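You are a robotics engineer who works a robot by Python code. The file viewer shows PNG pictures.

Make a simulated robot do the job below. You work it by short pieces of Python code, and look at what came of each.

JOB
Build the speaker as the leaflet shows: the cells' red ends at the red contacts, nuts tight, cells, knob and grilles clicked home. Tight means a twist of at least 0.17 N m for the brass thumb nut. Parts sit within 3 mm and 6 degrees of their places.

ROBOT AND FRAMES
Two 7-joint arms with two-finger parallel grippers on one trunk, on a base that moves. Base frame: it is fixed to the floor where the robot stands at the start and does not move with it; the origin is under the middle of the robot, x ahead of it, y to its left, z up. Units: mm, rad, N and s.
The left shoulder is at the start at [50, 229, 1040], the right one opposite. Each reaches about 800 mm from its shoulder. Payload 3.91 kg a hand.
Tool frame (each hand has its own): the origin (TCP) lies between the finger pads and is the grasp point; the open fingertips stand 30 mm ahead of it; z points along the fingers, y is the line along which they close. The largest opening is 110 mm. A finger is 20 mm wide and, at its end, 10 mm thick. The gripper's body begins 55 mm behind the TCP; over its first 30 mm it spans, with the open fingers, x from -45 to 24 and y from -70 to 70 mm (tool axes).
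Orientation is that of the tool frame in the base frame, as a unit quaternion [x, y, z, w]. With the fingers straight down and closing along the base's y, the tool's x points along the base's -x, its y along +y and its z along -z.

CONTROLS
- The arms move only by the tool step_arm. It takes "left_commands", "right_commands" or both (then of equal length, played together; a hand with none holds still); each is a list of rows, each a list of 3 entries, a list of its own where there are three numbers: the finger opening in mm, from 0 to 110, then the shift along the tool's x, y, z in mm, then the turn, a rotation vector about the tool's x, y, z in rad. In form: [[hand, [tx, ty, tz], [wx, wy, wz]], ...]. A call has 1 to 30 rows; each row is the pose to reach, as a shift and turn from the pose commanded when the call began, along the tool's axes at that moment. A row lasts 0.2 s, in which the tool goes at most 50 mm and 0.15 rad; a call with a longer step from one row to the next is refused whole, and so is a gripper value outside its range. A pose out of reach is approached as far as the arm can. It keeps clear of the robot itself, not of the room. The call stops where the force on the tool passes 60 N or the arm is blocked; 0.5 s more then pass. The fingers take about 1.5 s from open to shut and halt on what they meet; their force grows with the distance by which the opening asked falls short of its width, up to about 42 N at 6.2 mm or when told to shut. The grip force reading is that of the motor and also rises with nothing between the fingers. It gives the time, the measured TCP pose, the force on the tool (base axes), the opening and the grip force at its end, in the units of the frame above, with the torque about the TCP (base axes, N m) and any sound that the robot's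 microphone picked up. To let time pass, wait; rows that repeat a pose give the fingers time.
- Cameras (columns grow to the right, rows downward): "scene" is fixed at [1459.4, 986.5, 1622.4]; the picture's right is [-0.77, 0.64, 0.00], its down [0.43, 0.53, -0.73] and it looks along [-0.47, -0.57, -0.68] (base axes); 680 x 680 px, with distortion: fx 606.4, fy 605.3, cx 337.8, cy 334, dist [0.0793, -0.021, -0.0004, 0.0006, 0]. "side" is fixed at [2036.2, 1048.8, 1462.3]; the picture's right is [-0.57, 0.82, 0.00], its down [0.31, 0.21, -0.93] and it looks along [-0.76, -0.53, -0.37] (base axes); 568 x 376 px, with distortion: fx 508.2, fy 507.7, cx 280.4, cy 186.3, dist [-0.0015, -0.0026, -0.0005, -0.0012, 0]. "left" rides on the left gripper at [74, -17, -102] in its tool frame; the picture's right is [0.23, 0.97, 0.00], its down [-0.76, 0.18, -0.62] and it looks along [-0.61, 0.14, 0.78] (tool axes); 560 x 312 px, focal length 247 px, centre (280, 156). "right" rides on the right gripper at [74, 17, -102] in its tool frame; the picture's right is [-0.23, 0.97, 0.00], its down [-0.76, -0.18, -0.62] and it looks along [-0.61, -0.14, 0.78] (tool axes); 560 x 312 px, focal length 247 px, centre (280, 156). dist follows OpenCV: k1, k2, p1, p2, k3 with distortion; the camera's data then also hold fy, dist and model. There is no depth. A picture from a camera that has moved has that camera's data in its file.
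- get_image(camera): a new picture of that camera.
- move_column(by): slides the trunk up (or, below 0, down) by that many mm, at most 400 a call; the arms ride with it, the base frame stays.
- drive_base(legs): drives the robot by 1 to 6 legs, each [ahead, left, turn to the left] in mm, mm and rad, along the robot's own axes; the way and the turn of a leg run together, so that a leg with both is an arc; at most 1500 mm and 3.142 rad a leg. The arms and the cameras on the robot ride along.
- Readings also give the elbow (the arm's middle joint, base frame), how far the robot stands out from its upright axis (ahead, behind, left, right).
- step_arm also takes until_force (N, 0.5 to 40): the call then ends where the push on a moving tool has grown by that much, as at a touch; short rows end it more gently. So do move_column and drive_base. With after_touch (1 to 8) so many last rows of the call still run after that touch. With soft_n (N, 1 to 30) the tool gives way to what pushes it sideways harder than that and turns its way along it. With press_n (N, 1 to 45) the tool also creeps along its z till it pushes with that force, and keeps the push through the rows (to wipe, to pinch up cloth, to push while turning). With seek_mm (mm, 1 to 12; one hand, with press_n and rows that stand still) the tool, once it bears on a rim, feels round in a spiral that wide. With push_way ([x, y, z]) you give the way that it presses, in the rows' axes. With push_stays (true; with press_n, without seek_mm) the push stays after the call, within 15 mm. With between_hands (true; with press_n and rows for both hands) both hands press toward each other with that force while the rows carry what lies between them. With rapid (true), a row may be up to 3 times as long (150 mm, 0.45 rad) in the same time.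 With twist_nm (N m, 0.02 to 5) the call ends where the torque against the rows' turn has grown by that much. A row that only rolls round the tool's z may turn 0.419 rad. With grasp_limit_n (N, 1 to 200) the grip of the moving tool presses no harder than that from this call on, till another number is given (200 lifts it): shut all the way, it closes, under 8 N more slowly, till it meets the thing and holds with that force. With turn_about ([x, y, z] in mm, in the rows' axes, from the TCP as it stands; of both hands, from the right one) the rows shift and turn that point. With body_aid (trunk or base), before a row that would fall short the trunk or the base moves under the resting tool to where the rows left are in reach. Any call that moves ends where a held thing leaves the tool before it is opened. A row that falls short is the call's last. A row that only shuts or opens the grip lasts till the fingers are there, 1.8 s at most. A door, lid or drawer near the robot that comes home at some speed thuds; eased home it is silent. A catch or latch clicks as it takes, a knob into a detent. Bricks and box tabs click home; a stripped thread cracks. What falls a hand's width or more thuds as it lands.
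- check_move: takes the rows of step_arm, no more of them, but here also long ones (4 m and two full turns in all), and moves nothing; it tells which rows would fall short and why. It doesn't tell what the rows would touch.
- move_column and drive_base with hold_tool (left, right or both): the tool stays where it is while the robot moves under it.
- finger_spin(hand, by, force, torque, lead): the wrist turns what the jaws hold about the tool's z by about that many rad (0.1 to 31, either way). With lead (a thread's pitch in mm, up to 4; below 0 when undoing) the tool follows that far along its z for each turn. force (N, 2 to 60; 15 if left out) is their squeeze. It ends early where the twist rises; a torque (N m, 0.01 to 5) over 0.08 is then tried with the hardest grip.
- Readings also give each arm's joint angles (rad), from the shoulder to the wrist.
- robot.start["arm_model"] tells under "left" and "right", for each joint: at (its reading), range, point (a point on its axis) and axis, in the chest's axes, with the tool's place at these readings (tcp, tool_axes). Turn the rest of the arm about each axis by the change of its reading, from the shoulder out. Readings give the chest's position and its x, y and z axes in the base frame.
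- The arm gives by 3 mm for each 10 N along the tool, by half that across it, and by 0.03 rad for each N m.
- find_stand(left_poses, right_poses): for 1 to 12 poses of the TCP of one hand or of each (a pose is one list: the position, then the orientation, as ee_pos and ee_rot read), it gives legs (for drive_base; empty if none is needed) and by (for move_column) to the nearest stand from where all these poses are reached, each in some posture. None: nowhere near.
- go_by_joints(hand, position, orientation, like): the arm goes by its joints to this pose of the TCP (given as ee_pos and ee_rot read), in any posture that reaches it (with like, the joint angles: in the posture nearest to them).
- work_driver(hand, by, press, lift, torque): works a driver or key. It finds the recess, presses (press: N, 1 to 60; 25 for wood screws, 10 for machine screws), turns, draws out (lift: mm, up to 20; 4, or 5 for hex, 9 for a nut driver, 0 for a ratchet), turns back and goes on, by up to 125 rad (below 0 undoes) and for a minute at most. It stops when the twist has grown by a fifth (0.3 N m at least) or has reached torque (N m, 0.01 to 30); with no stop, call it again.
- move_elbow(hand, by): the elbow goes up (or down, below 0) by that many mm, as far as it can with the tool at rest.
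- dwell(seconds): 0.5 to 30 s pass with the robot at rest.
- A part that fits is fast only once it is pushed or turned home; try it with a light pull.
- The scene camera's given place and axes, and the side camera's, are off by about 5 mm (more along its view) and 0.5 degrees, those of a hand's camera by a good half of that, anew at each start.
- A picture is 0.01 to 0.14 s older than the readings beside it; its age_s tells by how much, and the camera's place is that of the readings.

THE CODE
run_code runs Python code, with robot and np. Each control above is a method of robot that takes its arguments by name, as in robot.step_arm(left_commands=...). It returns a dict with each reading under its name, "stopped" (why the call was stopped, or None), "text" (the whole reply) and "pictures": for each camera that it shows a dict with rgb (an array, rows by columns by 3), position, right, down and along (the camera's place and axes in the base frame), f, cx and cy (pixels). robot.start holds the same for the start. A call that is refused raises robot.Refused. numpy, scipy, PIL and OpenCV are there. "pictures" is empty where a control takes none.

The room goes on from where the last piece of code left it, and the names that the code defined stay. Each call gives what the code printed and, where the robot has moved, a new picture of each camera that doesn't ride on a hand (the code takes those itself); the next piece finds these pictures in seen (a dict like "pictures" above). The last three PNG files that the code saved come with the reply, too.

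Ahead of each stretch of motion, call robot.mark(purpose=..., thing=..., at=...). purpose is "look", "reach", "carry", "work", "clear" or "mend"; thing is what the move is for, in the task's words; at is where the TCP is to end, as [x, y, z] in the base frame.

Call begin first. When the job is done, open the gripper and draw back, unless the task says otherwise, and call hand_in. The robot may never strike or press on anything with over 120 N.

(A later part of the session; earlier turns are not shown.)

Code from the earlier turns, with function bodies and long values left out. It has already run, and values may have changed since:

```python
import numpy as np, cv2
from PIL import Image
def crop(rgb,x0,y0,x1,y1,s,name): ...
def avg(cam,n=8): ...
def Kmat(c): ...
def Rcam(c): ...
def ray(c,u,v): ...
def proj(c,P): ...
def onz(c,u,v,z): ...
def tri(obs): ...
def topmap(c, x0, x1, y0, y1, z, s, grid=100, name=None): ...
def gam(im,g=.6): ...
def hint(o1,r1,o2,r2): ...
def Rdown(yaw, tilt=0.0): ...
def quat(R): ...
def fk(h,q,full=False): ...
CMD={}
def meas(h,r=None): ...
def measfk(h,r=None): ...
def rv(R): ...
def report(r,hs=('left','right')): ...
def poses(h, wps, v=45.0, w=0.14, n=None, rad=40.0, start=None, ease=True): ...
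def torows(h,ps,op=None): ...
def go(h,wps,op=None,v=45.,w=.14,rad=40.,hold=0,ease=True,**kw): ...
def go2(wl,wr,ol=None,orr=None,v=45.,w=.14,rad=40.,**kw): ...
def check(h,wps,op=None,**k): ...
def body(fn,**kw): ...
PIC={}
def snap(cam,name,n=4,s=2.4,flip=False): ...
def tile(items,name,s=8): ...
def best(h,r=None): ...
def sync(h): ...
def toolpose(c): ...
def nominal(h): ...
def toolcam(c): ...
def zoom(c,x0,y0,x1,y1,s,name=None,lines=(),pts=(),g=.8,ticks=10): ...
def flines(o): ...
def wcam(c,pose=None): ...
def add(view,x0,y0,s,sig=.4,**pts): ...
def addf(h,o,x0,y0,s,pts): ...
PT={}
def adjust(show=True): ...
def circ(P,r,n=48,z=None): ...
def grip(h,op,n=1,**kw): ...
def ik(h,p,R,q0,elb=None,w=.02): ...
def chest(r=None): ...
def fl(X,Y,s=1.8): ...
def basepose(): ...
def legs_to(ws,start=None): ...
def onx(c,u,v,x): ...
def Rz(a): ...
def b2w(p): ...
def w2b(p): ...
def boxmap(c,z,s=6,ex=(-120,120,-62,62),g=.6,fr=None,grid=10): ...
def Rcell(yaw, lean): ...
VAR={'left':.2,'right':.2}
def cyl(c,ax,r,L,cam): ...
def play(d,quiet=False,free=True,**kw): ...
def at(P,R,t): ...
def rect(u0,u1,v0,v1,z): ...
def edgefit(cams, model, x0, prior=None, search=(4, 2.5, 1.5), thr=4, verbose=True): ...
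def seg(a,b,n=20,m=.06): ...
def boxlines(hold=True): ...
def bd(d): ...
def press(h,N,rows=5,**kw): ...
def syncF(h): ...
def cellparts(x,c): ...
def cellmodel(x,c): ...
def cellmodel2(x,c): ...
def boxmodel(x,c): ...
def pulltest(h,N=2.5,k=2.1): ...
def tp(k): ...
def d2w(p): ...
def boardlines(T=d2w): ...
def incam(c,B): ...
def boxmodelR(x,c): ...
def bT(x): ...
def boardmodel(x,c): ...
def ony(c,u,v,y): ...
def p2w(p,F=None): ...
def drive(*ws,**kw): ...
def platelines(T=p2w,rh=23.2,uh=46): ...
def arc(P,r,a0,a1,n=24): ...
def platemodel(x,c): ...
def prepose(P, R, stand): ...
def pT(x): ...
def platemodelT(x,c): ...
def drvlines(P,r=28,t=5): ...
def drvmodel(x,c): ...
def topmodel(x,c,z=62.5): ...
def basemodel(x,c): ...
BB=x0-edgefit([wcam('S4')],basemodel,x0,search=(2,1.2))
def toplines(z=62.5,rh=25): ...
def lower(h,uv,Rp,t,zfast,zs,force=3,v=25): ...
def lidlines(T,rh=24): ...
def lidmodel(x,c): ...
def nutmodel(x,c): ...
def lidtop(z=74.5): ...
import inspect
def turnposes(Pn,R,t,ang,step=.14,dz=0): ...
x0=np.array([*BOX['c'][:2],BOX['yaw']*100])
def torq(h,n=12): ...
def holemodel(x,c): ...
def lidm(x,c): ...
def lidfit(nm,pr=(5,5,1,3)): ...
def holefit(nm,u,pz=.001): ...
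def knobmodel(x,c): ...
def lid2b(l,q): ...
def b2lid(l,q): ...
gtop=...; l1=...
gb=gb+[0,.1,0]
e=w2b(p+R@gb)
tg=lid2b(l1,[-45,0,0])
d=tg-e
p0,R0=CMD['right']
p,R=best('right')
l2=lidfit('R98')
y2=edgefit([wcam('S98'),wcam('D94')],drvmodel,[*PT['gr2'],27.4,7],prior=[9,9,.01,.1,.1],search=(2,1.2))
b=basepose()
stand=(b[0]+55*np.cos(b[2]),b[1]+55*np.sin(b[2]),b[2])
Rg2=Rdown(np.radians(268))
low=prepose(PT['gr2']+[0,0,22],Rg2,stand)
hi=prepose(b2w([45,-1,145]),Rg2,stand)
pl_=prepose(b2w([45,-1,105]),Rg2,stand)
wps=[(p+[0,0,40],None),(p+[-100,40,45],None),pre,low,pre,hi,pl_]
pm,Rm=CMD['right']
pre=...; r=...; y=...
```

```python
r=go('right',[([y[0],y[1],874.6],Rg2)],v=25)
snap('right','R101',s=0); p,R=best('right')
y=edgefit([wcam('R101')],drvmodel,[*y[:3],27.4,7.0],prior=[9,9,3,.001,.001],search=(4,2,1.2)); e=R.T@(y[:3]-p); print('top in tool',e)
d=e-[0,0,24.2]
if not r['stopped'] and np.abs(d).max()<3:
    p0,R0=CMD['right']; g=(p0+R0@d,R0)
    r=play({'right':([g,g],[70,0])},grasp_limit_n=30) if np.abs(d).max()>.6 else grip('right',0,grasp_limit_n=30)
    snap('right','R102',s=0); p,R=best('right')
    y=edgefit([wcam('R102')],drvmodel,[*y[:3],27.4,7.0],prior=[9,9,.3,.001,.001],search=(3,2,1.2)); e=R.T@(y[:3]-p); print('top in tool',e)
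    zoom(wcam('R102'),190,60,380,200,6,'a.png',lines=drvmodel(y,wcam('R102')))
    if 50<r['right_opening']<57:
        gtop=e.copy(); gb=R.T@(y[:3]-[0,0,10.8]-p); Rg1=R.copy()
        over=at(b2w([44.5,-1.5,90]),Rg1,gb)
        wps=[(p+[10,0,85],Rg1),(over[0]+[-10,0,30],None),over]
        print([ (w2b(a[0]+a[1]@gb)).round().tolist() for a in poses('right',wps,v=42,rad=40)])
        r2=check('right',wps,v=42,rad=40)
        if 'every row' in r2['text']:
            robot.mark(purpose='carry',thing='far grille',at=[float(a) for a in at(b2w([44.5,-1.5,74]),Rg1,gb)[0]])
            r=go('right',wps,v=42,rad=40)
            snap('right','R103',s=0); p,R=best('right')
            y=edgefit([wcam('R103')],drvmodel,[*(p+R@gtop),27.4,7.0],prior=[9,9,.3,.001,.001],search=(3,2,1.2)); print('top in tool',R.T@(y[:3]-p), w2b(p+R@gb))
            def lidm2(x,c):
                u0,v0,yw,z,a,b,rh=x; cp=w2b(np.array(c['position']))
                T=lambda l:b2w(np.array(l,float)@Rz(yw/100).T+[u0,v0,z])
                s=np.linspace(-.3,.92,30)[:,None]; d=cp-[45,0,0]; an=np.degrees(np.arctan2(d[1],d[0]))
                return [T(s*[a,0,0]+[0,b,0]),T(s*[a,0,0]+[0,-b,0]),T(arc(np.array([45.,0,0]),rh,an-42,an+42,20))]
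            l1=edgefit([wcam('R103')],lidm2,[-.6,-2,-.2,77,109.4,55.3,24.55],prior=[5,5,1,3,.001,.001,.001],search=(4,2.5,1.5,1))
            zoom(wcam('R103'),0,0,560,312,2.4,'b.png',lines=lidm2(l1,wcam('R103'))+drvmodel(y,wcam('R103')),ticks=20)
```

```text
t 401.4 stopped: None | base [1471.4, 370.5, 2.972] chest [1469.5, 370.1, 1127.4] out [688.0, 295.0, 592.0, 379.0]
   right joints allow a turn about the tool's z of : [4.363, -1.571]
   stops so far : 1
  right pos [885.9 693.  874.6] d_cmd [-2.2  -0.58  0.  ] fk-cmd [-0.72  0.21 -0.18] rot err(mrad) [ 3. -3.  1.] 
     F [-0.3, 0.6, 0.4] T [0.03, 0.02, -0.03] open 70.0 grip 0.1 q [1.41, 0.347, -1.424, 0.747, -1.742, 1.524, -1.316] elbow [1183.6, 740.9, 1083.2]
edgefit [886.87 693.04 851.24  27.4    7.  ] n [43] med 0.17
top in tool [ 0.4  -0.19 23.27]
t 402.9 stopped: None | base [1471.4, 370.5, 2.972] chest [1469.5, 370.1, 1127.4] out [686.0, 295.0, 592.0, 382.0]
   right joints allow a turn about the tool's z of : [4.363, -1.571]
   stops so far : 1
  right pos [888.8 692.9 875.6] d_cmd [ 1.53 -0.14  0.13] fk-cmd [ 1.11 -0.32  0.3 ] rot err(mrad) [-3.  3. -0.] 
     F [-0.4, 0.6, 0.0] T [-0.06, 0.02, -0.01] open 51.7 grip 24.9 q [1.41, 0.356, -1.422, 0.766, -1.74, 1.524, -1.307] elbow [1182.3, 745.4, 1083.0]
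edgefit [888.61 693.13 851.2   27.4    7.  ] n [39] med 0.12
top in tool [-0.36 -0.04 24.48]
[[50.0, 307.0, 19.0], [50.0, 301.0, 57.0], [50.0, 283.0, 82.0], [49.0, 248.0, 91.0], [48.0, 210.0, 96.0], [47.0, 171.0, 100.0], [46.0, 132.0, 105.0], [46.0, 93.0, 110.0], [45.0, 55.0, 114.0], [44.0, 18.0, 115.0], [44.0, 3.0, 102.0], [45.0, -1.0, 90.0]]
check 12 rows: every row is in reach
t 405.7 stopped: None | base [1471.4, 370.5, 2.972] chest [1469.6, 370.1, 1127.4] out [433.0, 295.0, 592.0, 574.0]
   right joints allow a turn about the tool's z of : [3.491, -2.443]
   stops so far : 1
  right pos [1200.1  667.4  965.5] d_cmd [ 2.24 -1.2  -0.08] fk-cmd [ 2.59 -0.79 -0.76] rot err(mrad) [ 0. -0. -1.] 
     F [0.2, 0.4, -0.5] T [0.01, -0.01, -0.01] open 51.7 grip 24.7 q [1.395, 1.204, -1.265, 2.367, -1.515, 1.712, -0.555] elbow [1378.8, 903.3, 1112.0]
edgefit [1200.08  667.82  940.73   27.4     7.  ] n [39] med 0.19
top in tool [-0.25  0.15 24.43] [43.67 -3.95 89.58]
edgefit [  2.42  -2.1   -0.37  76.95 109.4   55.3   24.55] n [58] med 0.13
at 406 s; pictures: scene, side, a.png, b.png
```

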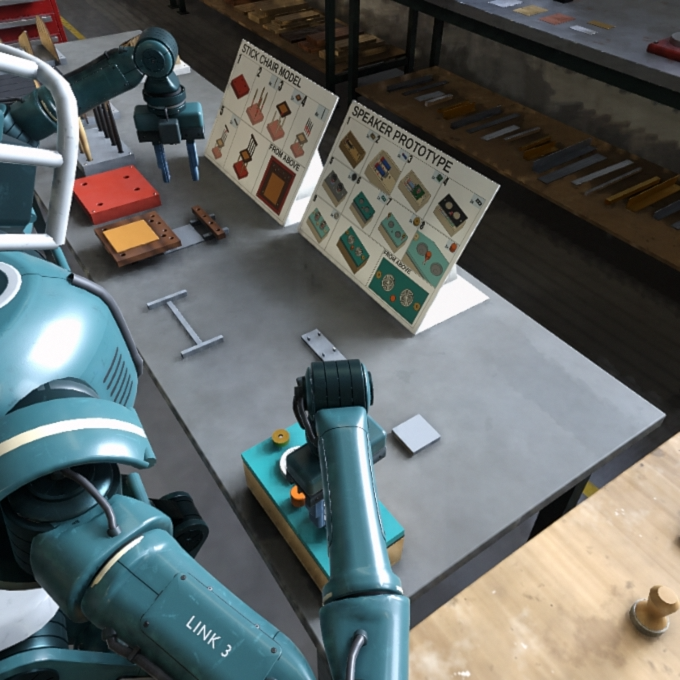

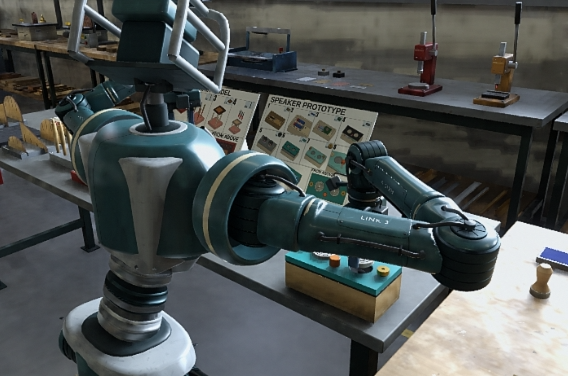

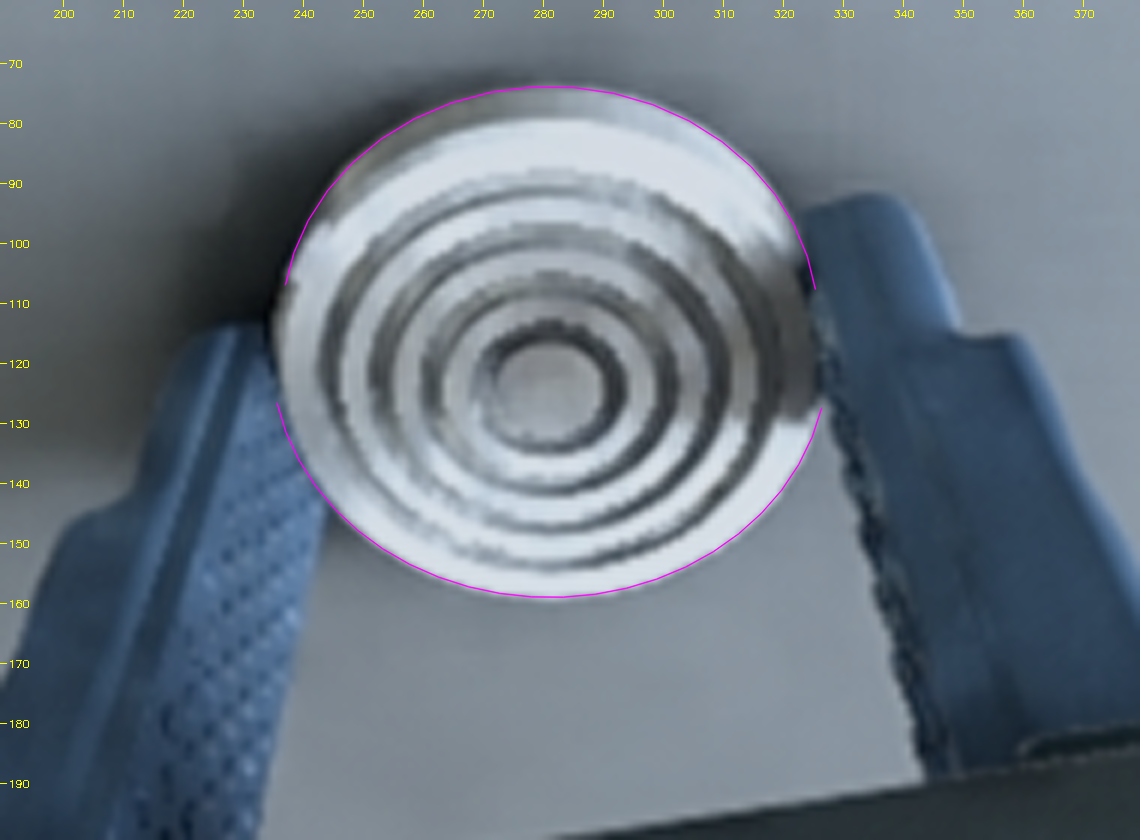

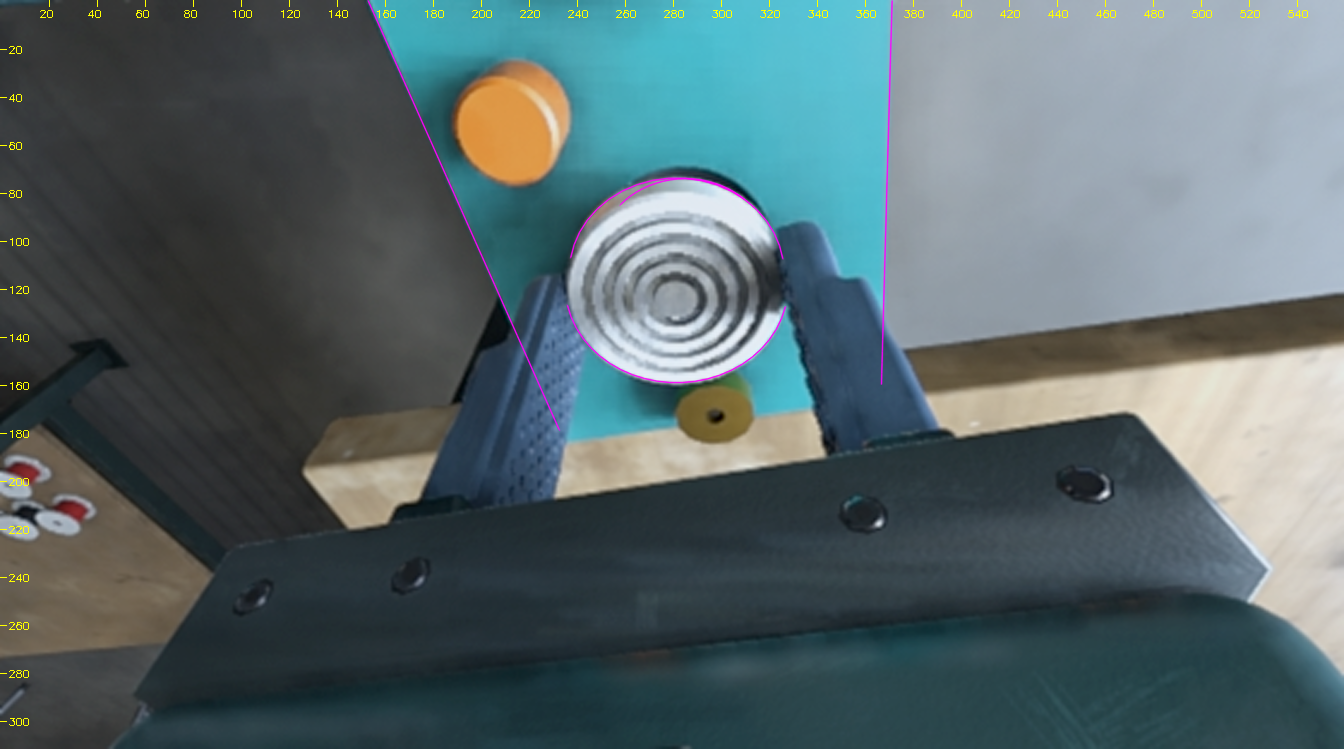

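```python
l1=edgefit([wcam('R103')],lidm2,[-.6,-2.1,-.37,76.95,109.4,55.3,24.55],prior=[5,5,1,3,.001,.001,.001],search=(1.5,1))
zoom(wcam('R103'),220,50,350,130,9,'b.png',lines=lidm2(l1,wcam('R103')))
e=w2b(p+R@gb); tg=lid2b(l1,[45,0,0]); d=tg-e; d[2]=0; print(e,tg,d)
```

```text
edgefit [ -0.66  -2.07  -0.38  76.9  109.4   55.3   24.55] n [57] med 0.08
[43.67 -3.95 89.58] [44.34 -2.24 76.9 ] [0.67 1.71 0.  ]
at 406 s; pictures: b.png
```

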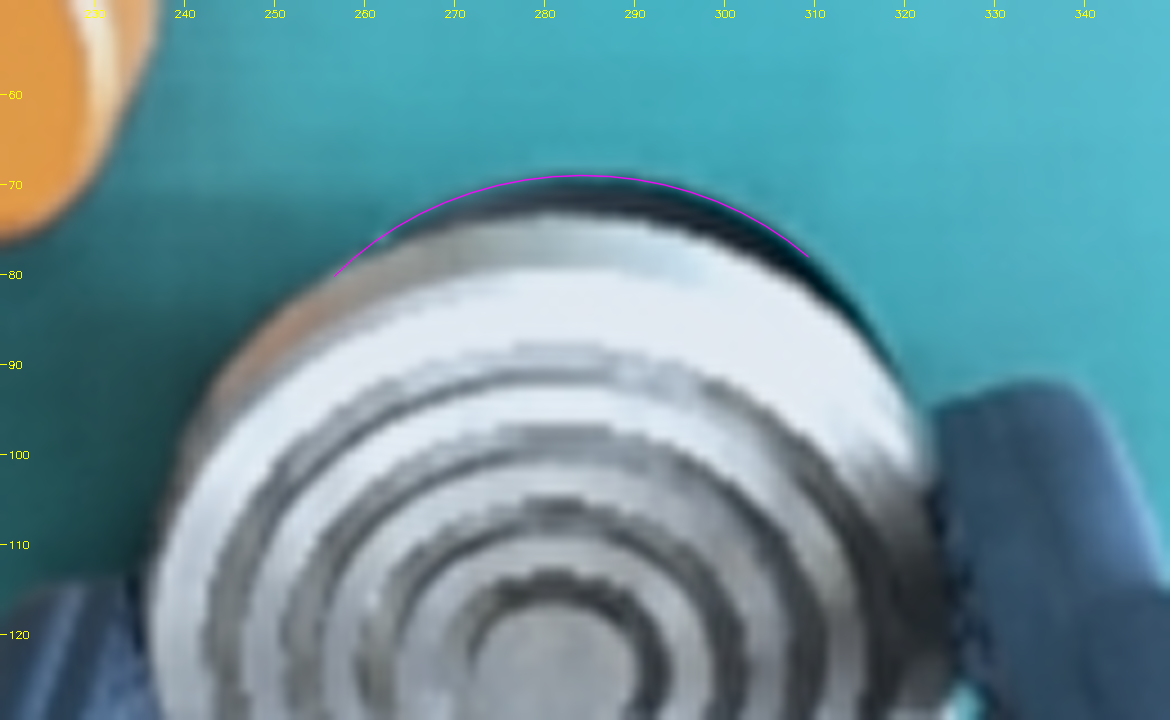

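```python
d=np.array([.65,1.2,0])
p0,R0=CMD['right']
r=play({'right':([(p0+bd(d)+[0,0,z-e[2]],R0) for z in (86,82,79.5,78,76.5,75,73.5,72,70.5)],None)},until_force=4)
p,R=best('right'); snap('right','R104',s=0); print(w2b(p+R@gb))
y=edgefit([wcam('R104')],drvmodel,[*(p+R@gtop),27.4,7.0],prior=[9,9,.3,.001,.001],search=(3,2,1.2)); print('top in tool',R.T@(y[:3]-p))
l2=edgefit([wcam('R104')],lambda x,c:lidm2(x,c)[:2],l1,prior=[.01,5,1,3,.001,.001,.001],search=(3,1.5,1)); print(lid2b(l2,[45,0,0]))
zoom(wcam('R104'),170,30,380,200,6,'a.png')
```

```text
t 407.9 stopped: stopped in row 8 (right hand): the force on the tool changed by as much as was asked; the commanded pose now lies on the row's line, as far along as the tool got | base [1471.4, 370.5, 2.972] chest [1469.6, 370.2, 1127.3] out [433.0, 295.0, 591.0, 574.0]
   right joints allow a turn about the tool's z of : [3.491, -2.443]
   stops so far : 1
   stopped in row 8 (right hand) : the force on the tool changed by as much as was asked; the commanded pose now lies on the row's line, as far along as the tool got
  right pos [1197.7  668.2  950.9] d_cmd [ 0.45 -0.9   4.49] fk-cmd [ 0.68 -0.42  4.44] rot err(mrad) [ 0. -0. -1.] 
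     F [1.0, 0.6, -0.5] T [0.02, -0.04, -0.02] open 51.7 grip 24.7 q [1.361, 1.203, -1.285, 2.36, -1.56, 1.686, -0.564] elbow [1379.4, 904.8, 1104.7]
[44.35 -1.48 75.29]
edgefit [1197.78  668.79  926.37   27.4     7.  ] n [37] med 0.12
top in tool [-0.38  0.02 24.5 ]
edgefit [ -0.66  -2.04  -0.4   76.29 109.4   55.3   24.55] n [41] med 0.1
[44.34 -2.22 76.29]
at 408 s; pictures: scene, side, a.png
```

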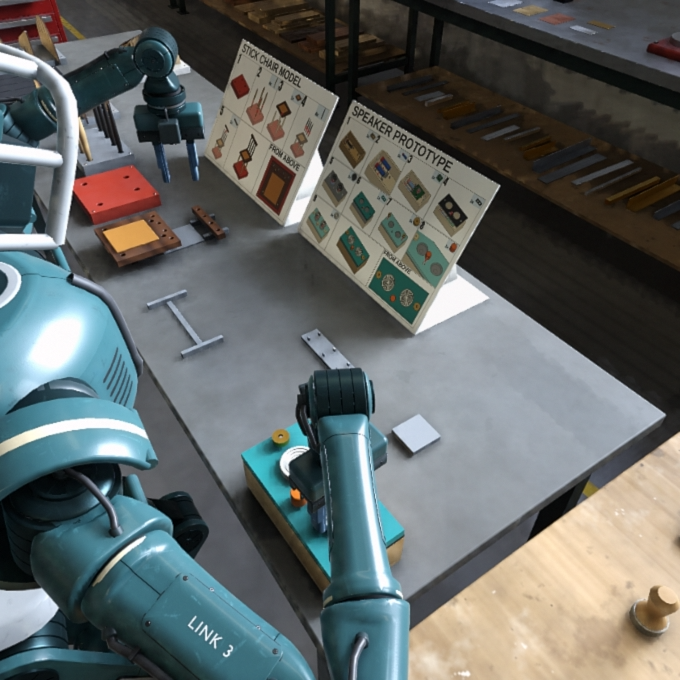

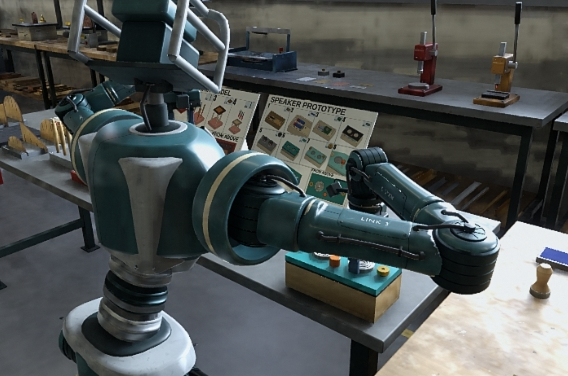

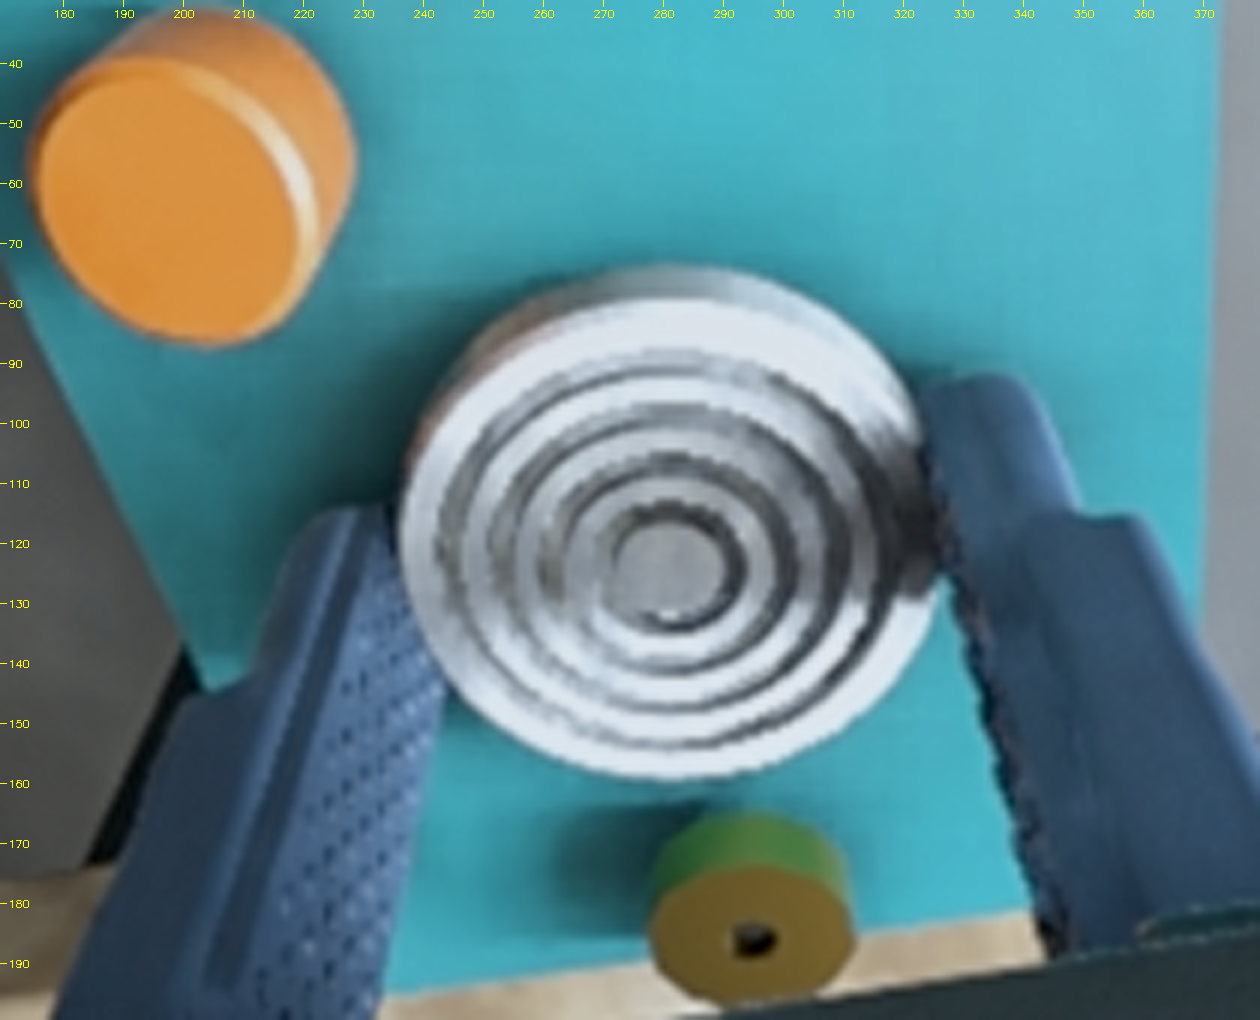

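```python
robot.mark(purpose='work',thing='far grille',at=[float(a) for a in p-[0,0,1.7]])
r=press('right',14,6); p,R=best('right'); print(w2b(p+R@gb))
if 'heard' in r:
    r=pulltest('right',2.5,k=2.3); p,R=best('right'); print(w2b(p+R@gb))
snap('right','R105',s=0)
y=edgefit([wcam('R105')],drvmodel,[*(p+R@gtop),27.4,7.0],prior=[9,9,.3,.001,.001],search=(3,2,1.2)); print('top in tool',R.T@(y[:3]-p))
l2=edgefit([wcam('R105')],lambda x,c:lidm2(x,c)[:2],l1,prior=[.01,5,1,3,.001,.001,.001],search=(3,1.5,1)); print(lid2b(l2,[45,0,0]))
zoom(wcam('R105'),170,30,380,200,6,'a.png')
```

```text
t 409.2 stopped: None | base [1471.5, 370.5, 2.972] chest [1469.7, 370.2, 1127.3] out [432.0, 295.0, 592.0, 574.0]
   left_mean force : [0.26, 0.22, 0.13]
   right_mean force : [4.93, 1.66, 11.72]
   right joints allow a turn about the tool's z of : [3.491, -2.443]
   heard : snap
   stops so far : 1
  right pos [1196.4  667.7  949.4] d_cmd [-1.41 -0.74 -1.47] fk-cmd [-0.2   0.79 -1.69] rot err(mrad) [3. 0. 1.] 
     F [5.6, 1.5, 12.1] T [0.05, -0.12, -0.04] open 51.6 grip 25.5 q [1.354, 1.203, -1.286, 2.36, -1.569, 1.684, -0.565] elbow [1381.4, 905.6, 1103.1]
[44.42 -0.63 73.71]
t 410.2 stopped: None | base [1471.4, 370.5, 2.972] chest [1468.6, 369.5, 1127.2] out [433.0, 295.0, 591.0, 574.0]
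   left_mean force : [-0.42, -0.22, -0.27]
   right_mean force : [2.86, 0.58, -2.16]
   right joints allow a turn about the tool's z of : [3.491, -2.443]
   stops so far : 1
  right pos [1197.4  669.6  950. ] d_cmd [ 0.39  1.14 -0.38] fk-cmd [-0.2  -0.32 -1.54] rot err(mrad) [-0. -0. -0.] 
     F [2.0, 2.3, -2.7] T [0.02, 0.0, 0.09] open 51.6 grip 25.3 q [1.354, 1.203, -1.285, 2.36, -1.567, 1.684, -0.565] elbow [1381.4, 905.6, 1103.1]
rose by [0.1  0.41 0.13]
[44.8  -0.74 73.84]
edgefit [1197.06  669.27  924.92   27.4     7.  ] n [38] med 0.14
top in tool [-0.38  0.03 24.5 ]
edgefit [ -0.66  -0.82  -0.27  76.77 109.4   55.3   24.55] n [38] med 0.11
[44.34 -0.94 76.77]
at 410 s; pictures: scene, side, a.png
```

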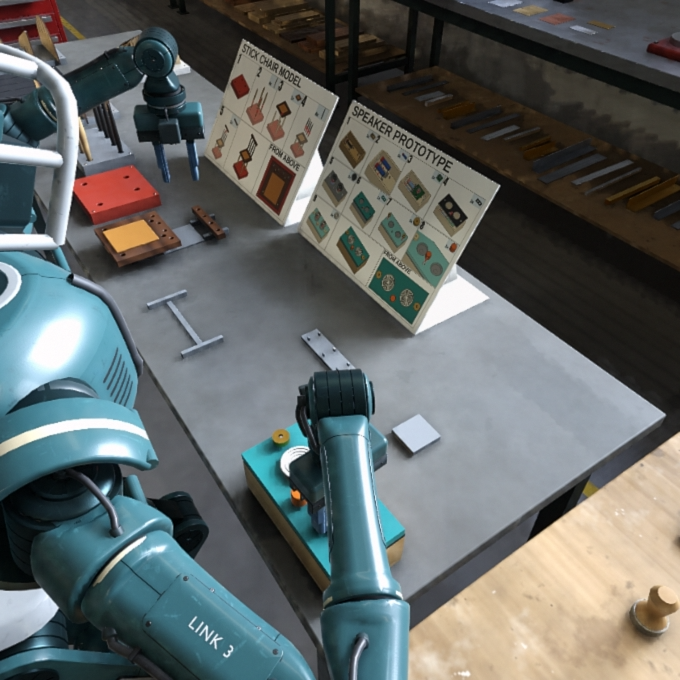

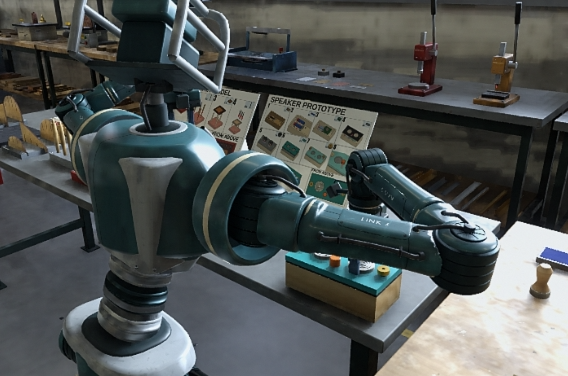

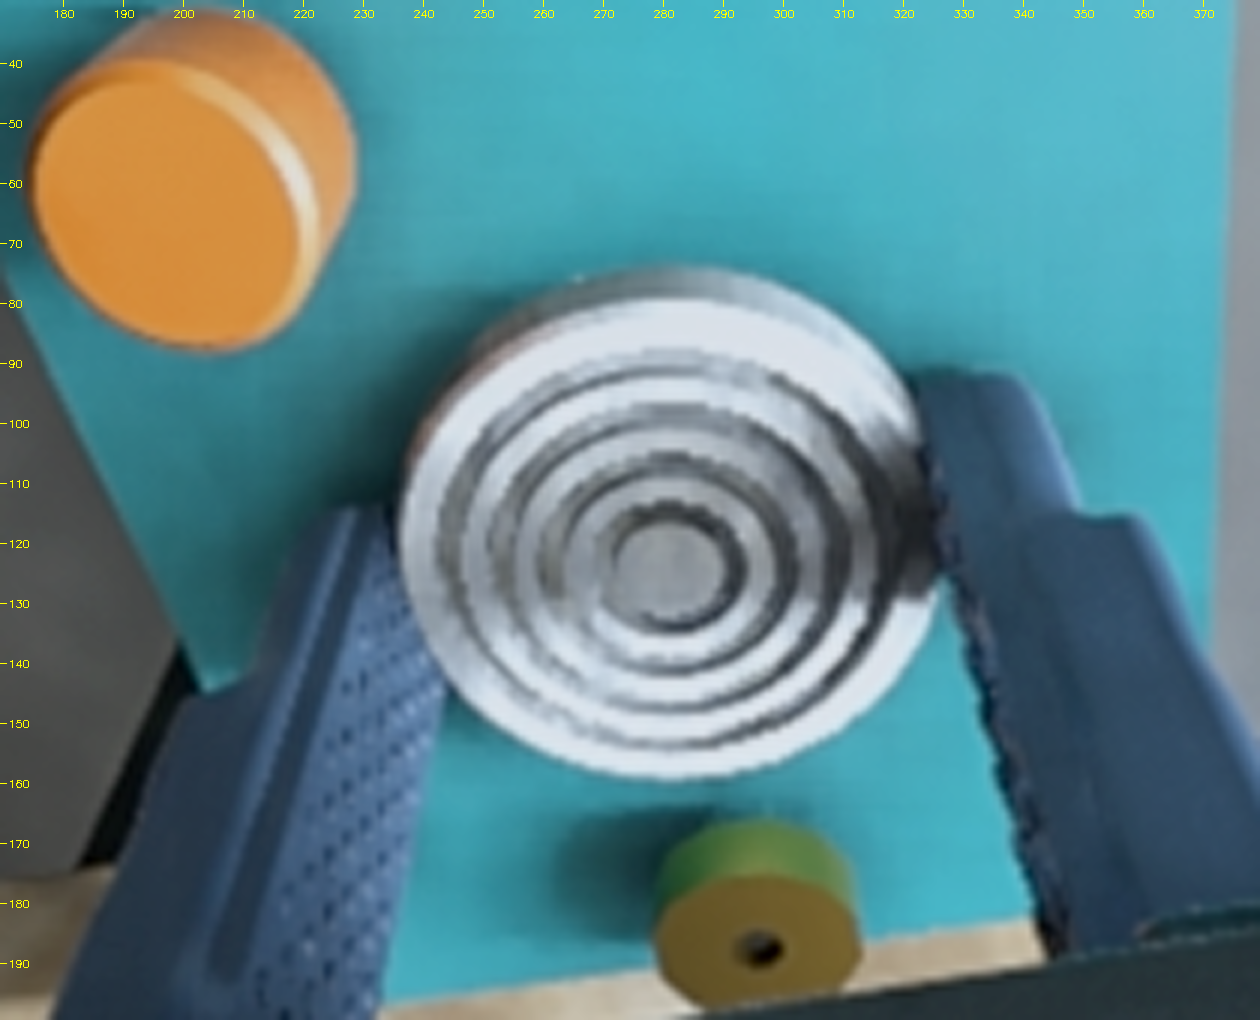

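```python
syncF('right'); pm,Rm=CMD['right']
end=np.array([1110,850,1075.])
ps=[CMD['right']]+poses('right',[(pm+[0,0,75],None),(end,Rdown(np.radians(240)))],v=38,rad=35)
r2=robot.check_move(right_commands=torows('right',ps,70)); print(r2['text'])
if 'every row' in r2['text']:
    robot.mark(purpose='clear',thing='finished speaker',at=[float(a) for a in end])
    r=play({'right':(ps,70)})
    snap('scene','S106',s=0); snap('side','D106',s=0)
    zoom(wcam('S106'),225,400,425,615,5,'a.png',ticks=20); zoom(wcam('D106'),275,225,445,330,7,'b.png',g=.7)
    print(edgefit([wcam('S106')],basemodel,x0,search=(2,1.2))+BB-x0)
    cs=[wcam('S106'),wcam('D106')]
    for nm,P,rr,t in (('nutL',[-94,0,90.3],12.2,9.3),('nutR',[94,0,90.3],12.2,9.3),('knob',[0,-30,97],10.8,16),('grL',[-45,0,84.5],27.4,7),('grR',[45,0,84.5],27.4,7)):
        y=edgefit(cs,drvmodel,[*b2w(P),rr,t],prior=[9,9,9,.01,.01],search=(2,1.2),verbose=False); print(nm,w2b(y[:3]))
    print([k for k in PIC if PIC[k].get('cam')=='scene'][:4])
    Image.fromarray(np.hstack([robot.start['pictures']['scene']['rgb'],PIC['S106']['rgb']])).save('c.png')
```

```text
every row is in reach
t 412.9 stopped: None | base [1471.5, 370.5, 2.972] chest [1468.5, 369.3, 1127.4] out [501.0, 295.0, 592.0, 574.0]
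   right joints allow a turn about the tool's z of : [3.665, -2.094]
   stops so far : 1
  right pos [1110.   851.  1074.4] d_cmd [ 0.   1.  -0.6] fk-cmd [ 0.06  0.56 -0.16] rot err(mrad) [-5.  4. -4.] 
     F [0.0, -0.9, 0.5] T [-0.04, -0.01, 0.03] open 69.4 grip 0.0 q [1.602, 1.201, -1.169, 1.627, -1.529, 1.993, -0.775] elbow [1378.3, 905.0, 1139.1]
edgefit [1193.9   625.46  150.97] n [64] med 0.09
[-0.23  0.07 -0.03]
nutL [-94.55   0.46  88.6 ]
nutR [94.34  0.41 89.41]
knob [ -0.84 -29.51  94.47]
grL [-46.19   0.6   81.69]
grR [45.05 -0.04 83.21]
['SC', 'S1', 'S2', 'S3']
at 413 s; pictures: scene, side, a.png, b.png, c.png
```

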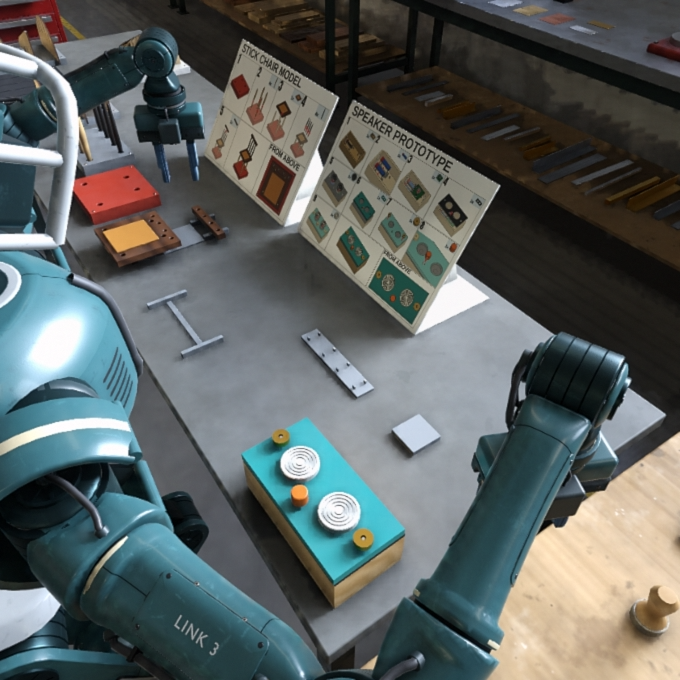

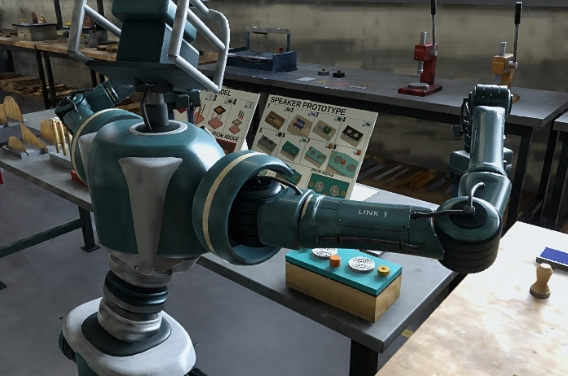

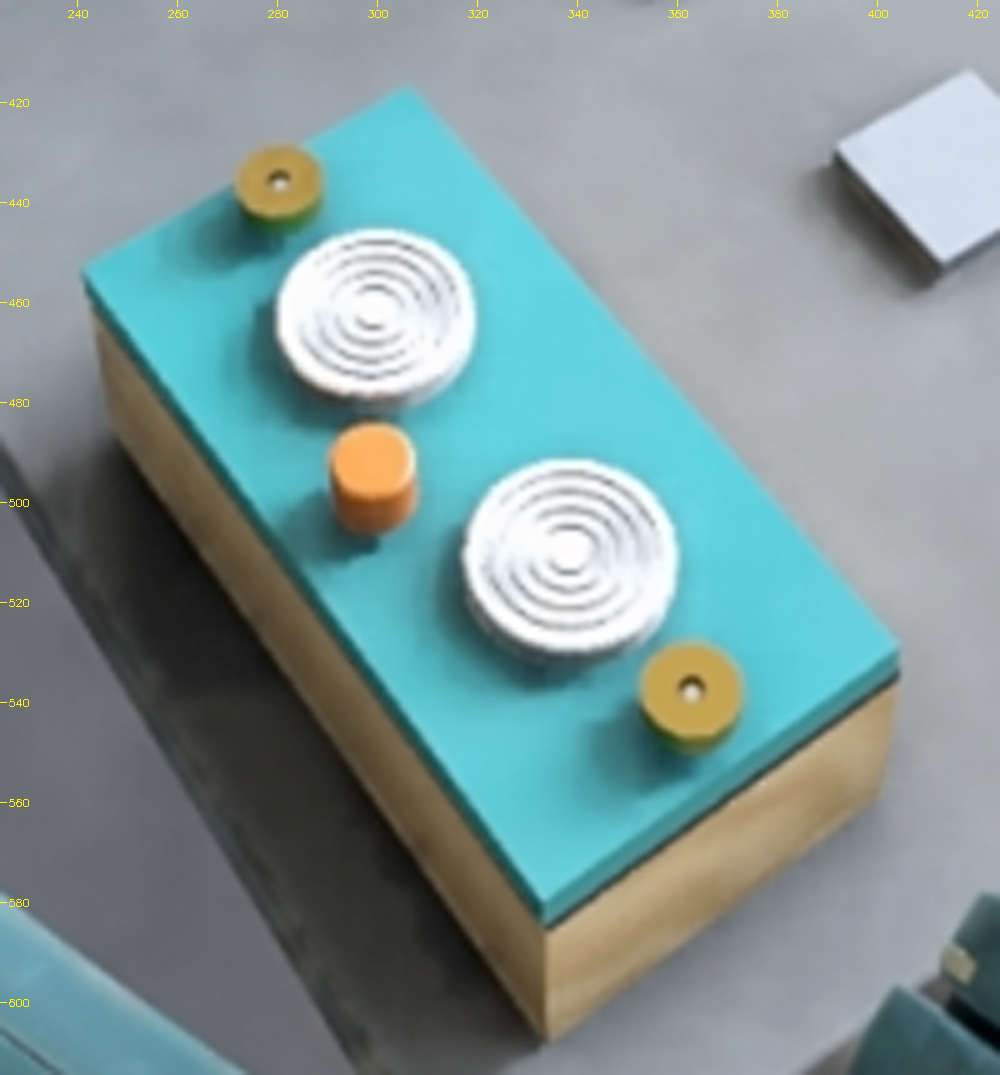

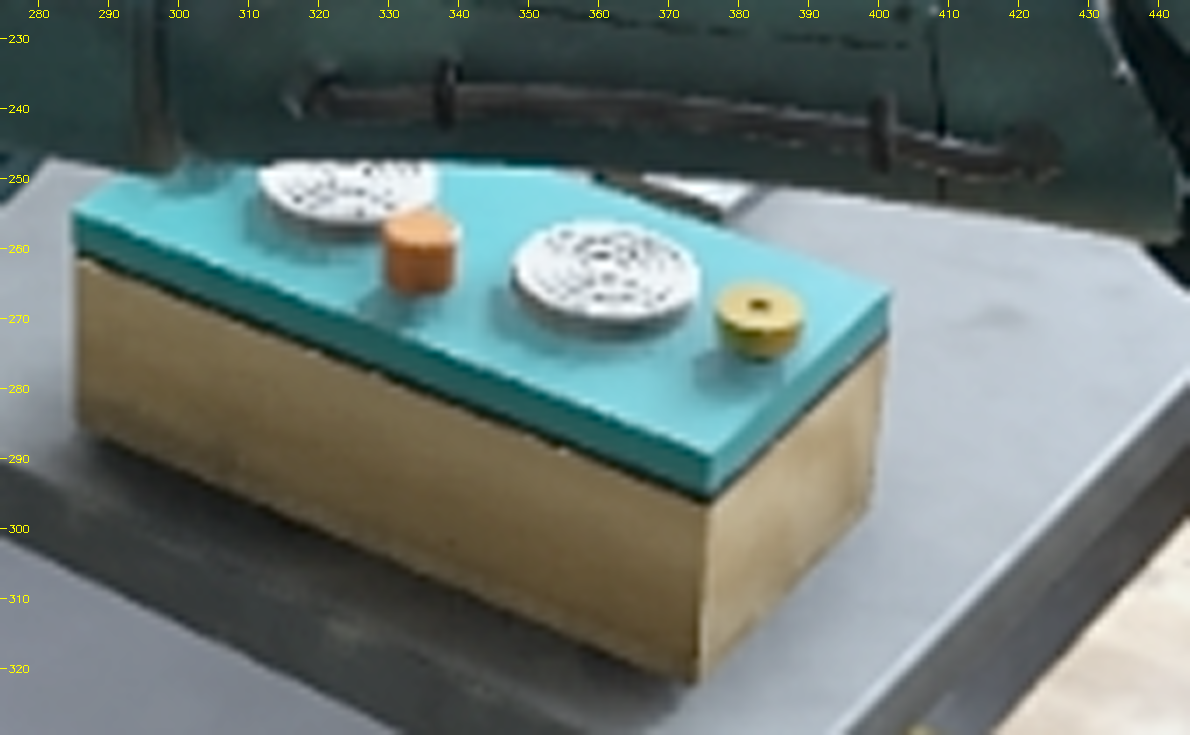

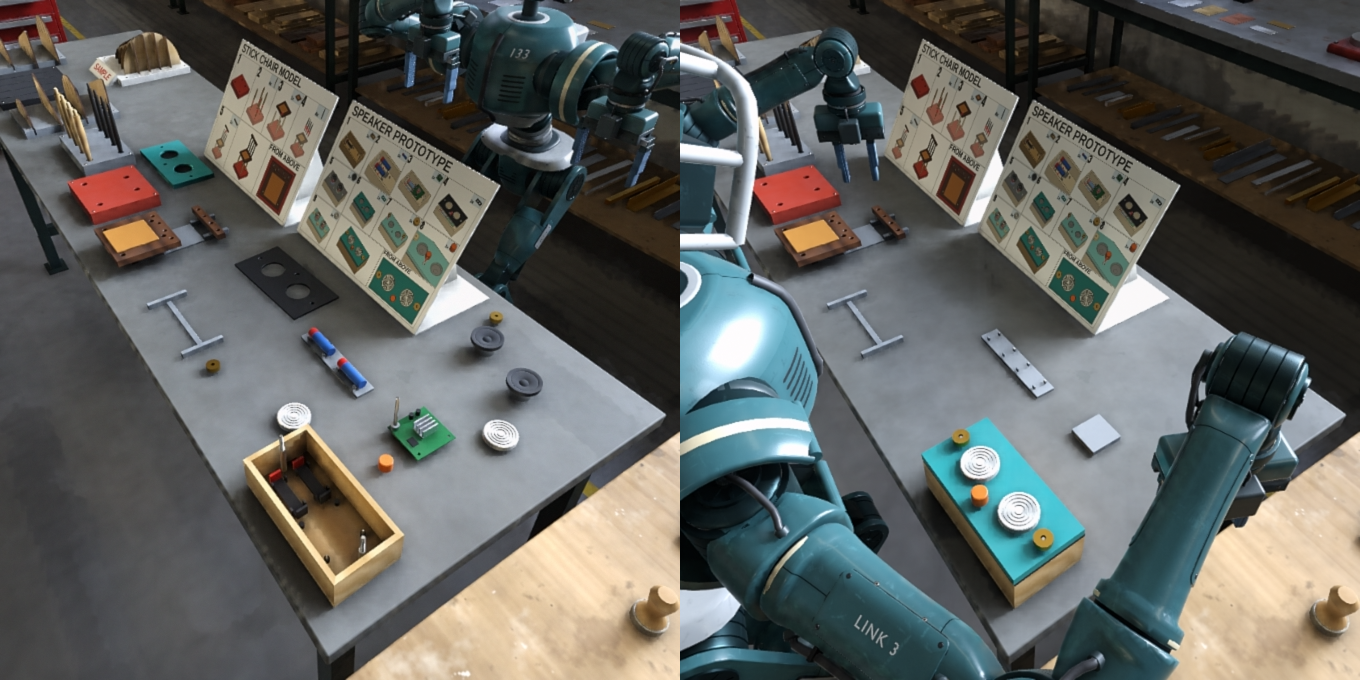

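Request:
hand_in()

```text
Handed in.
```

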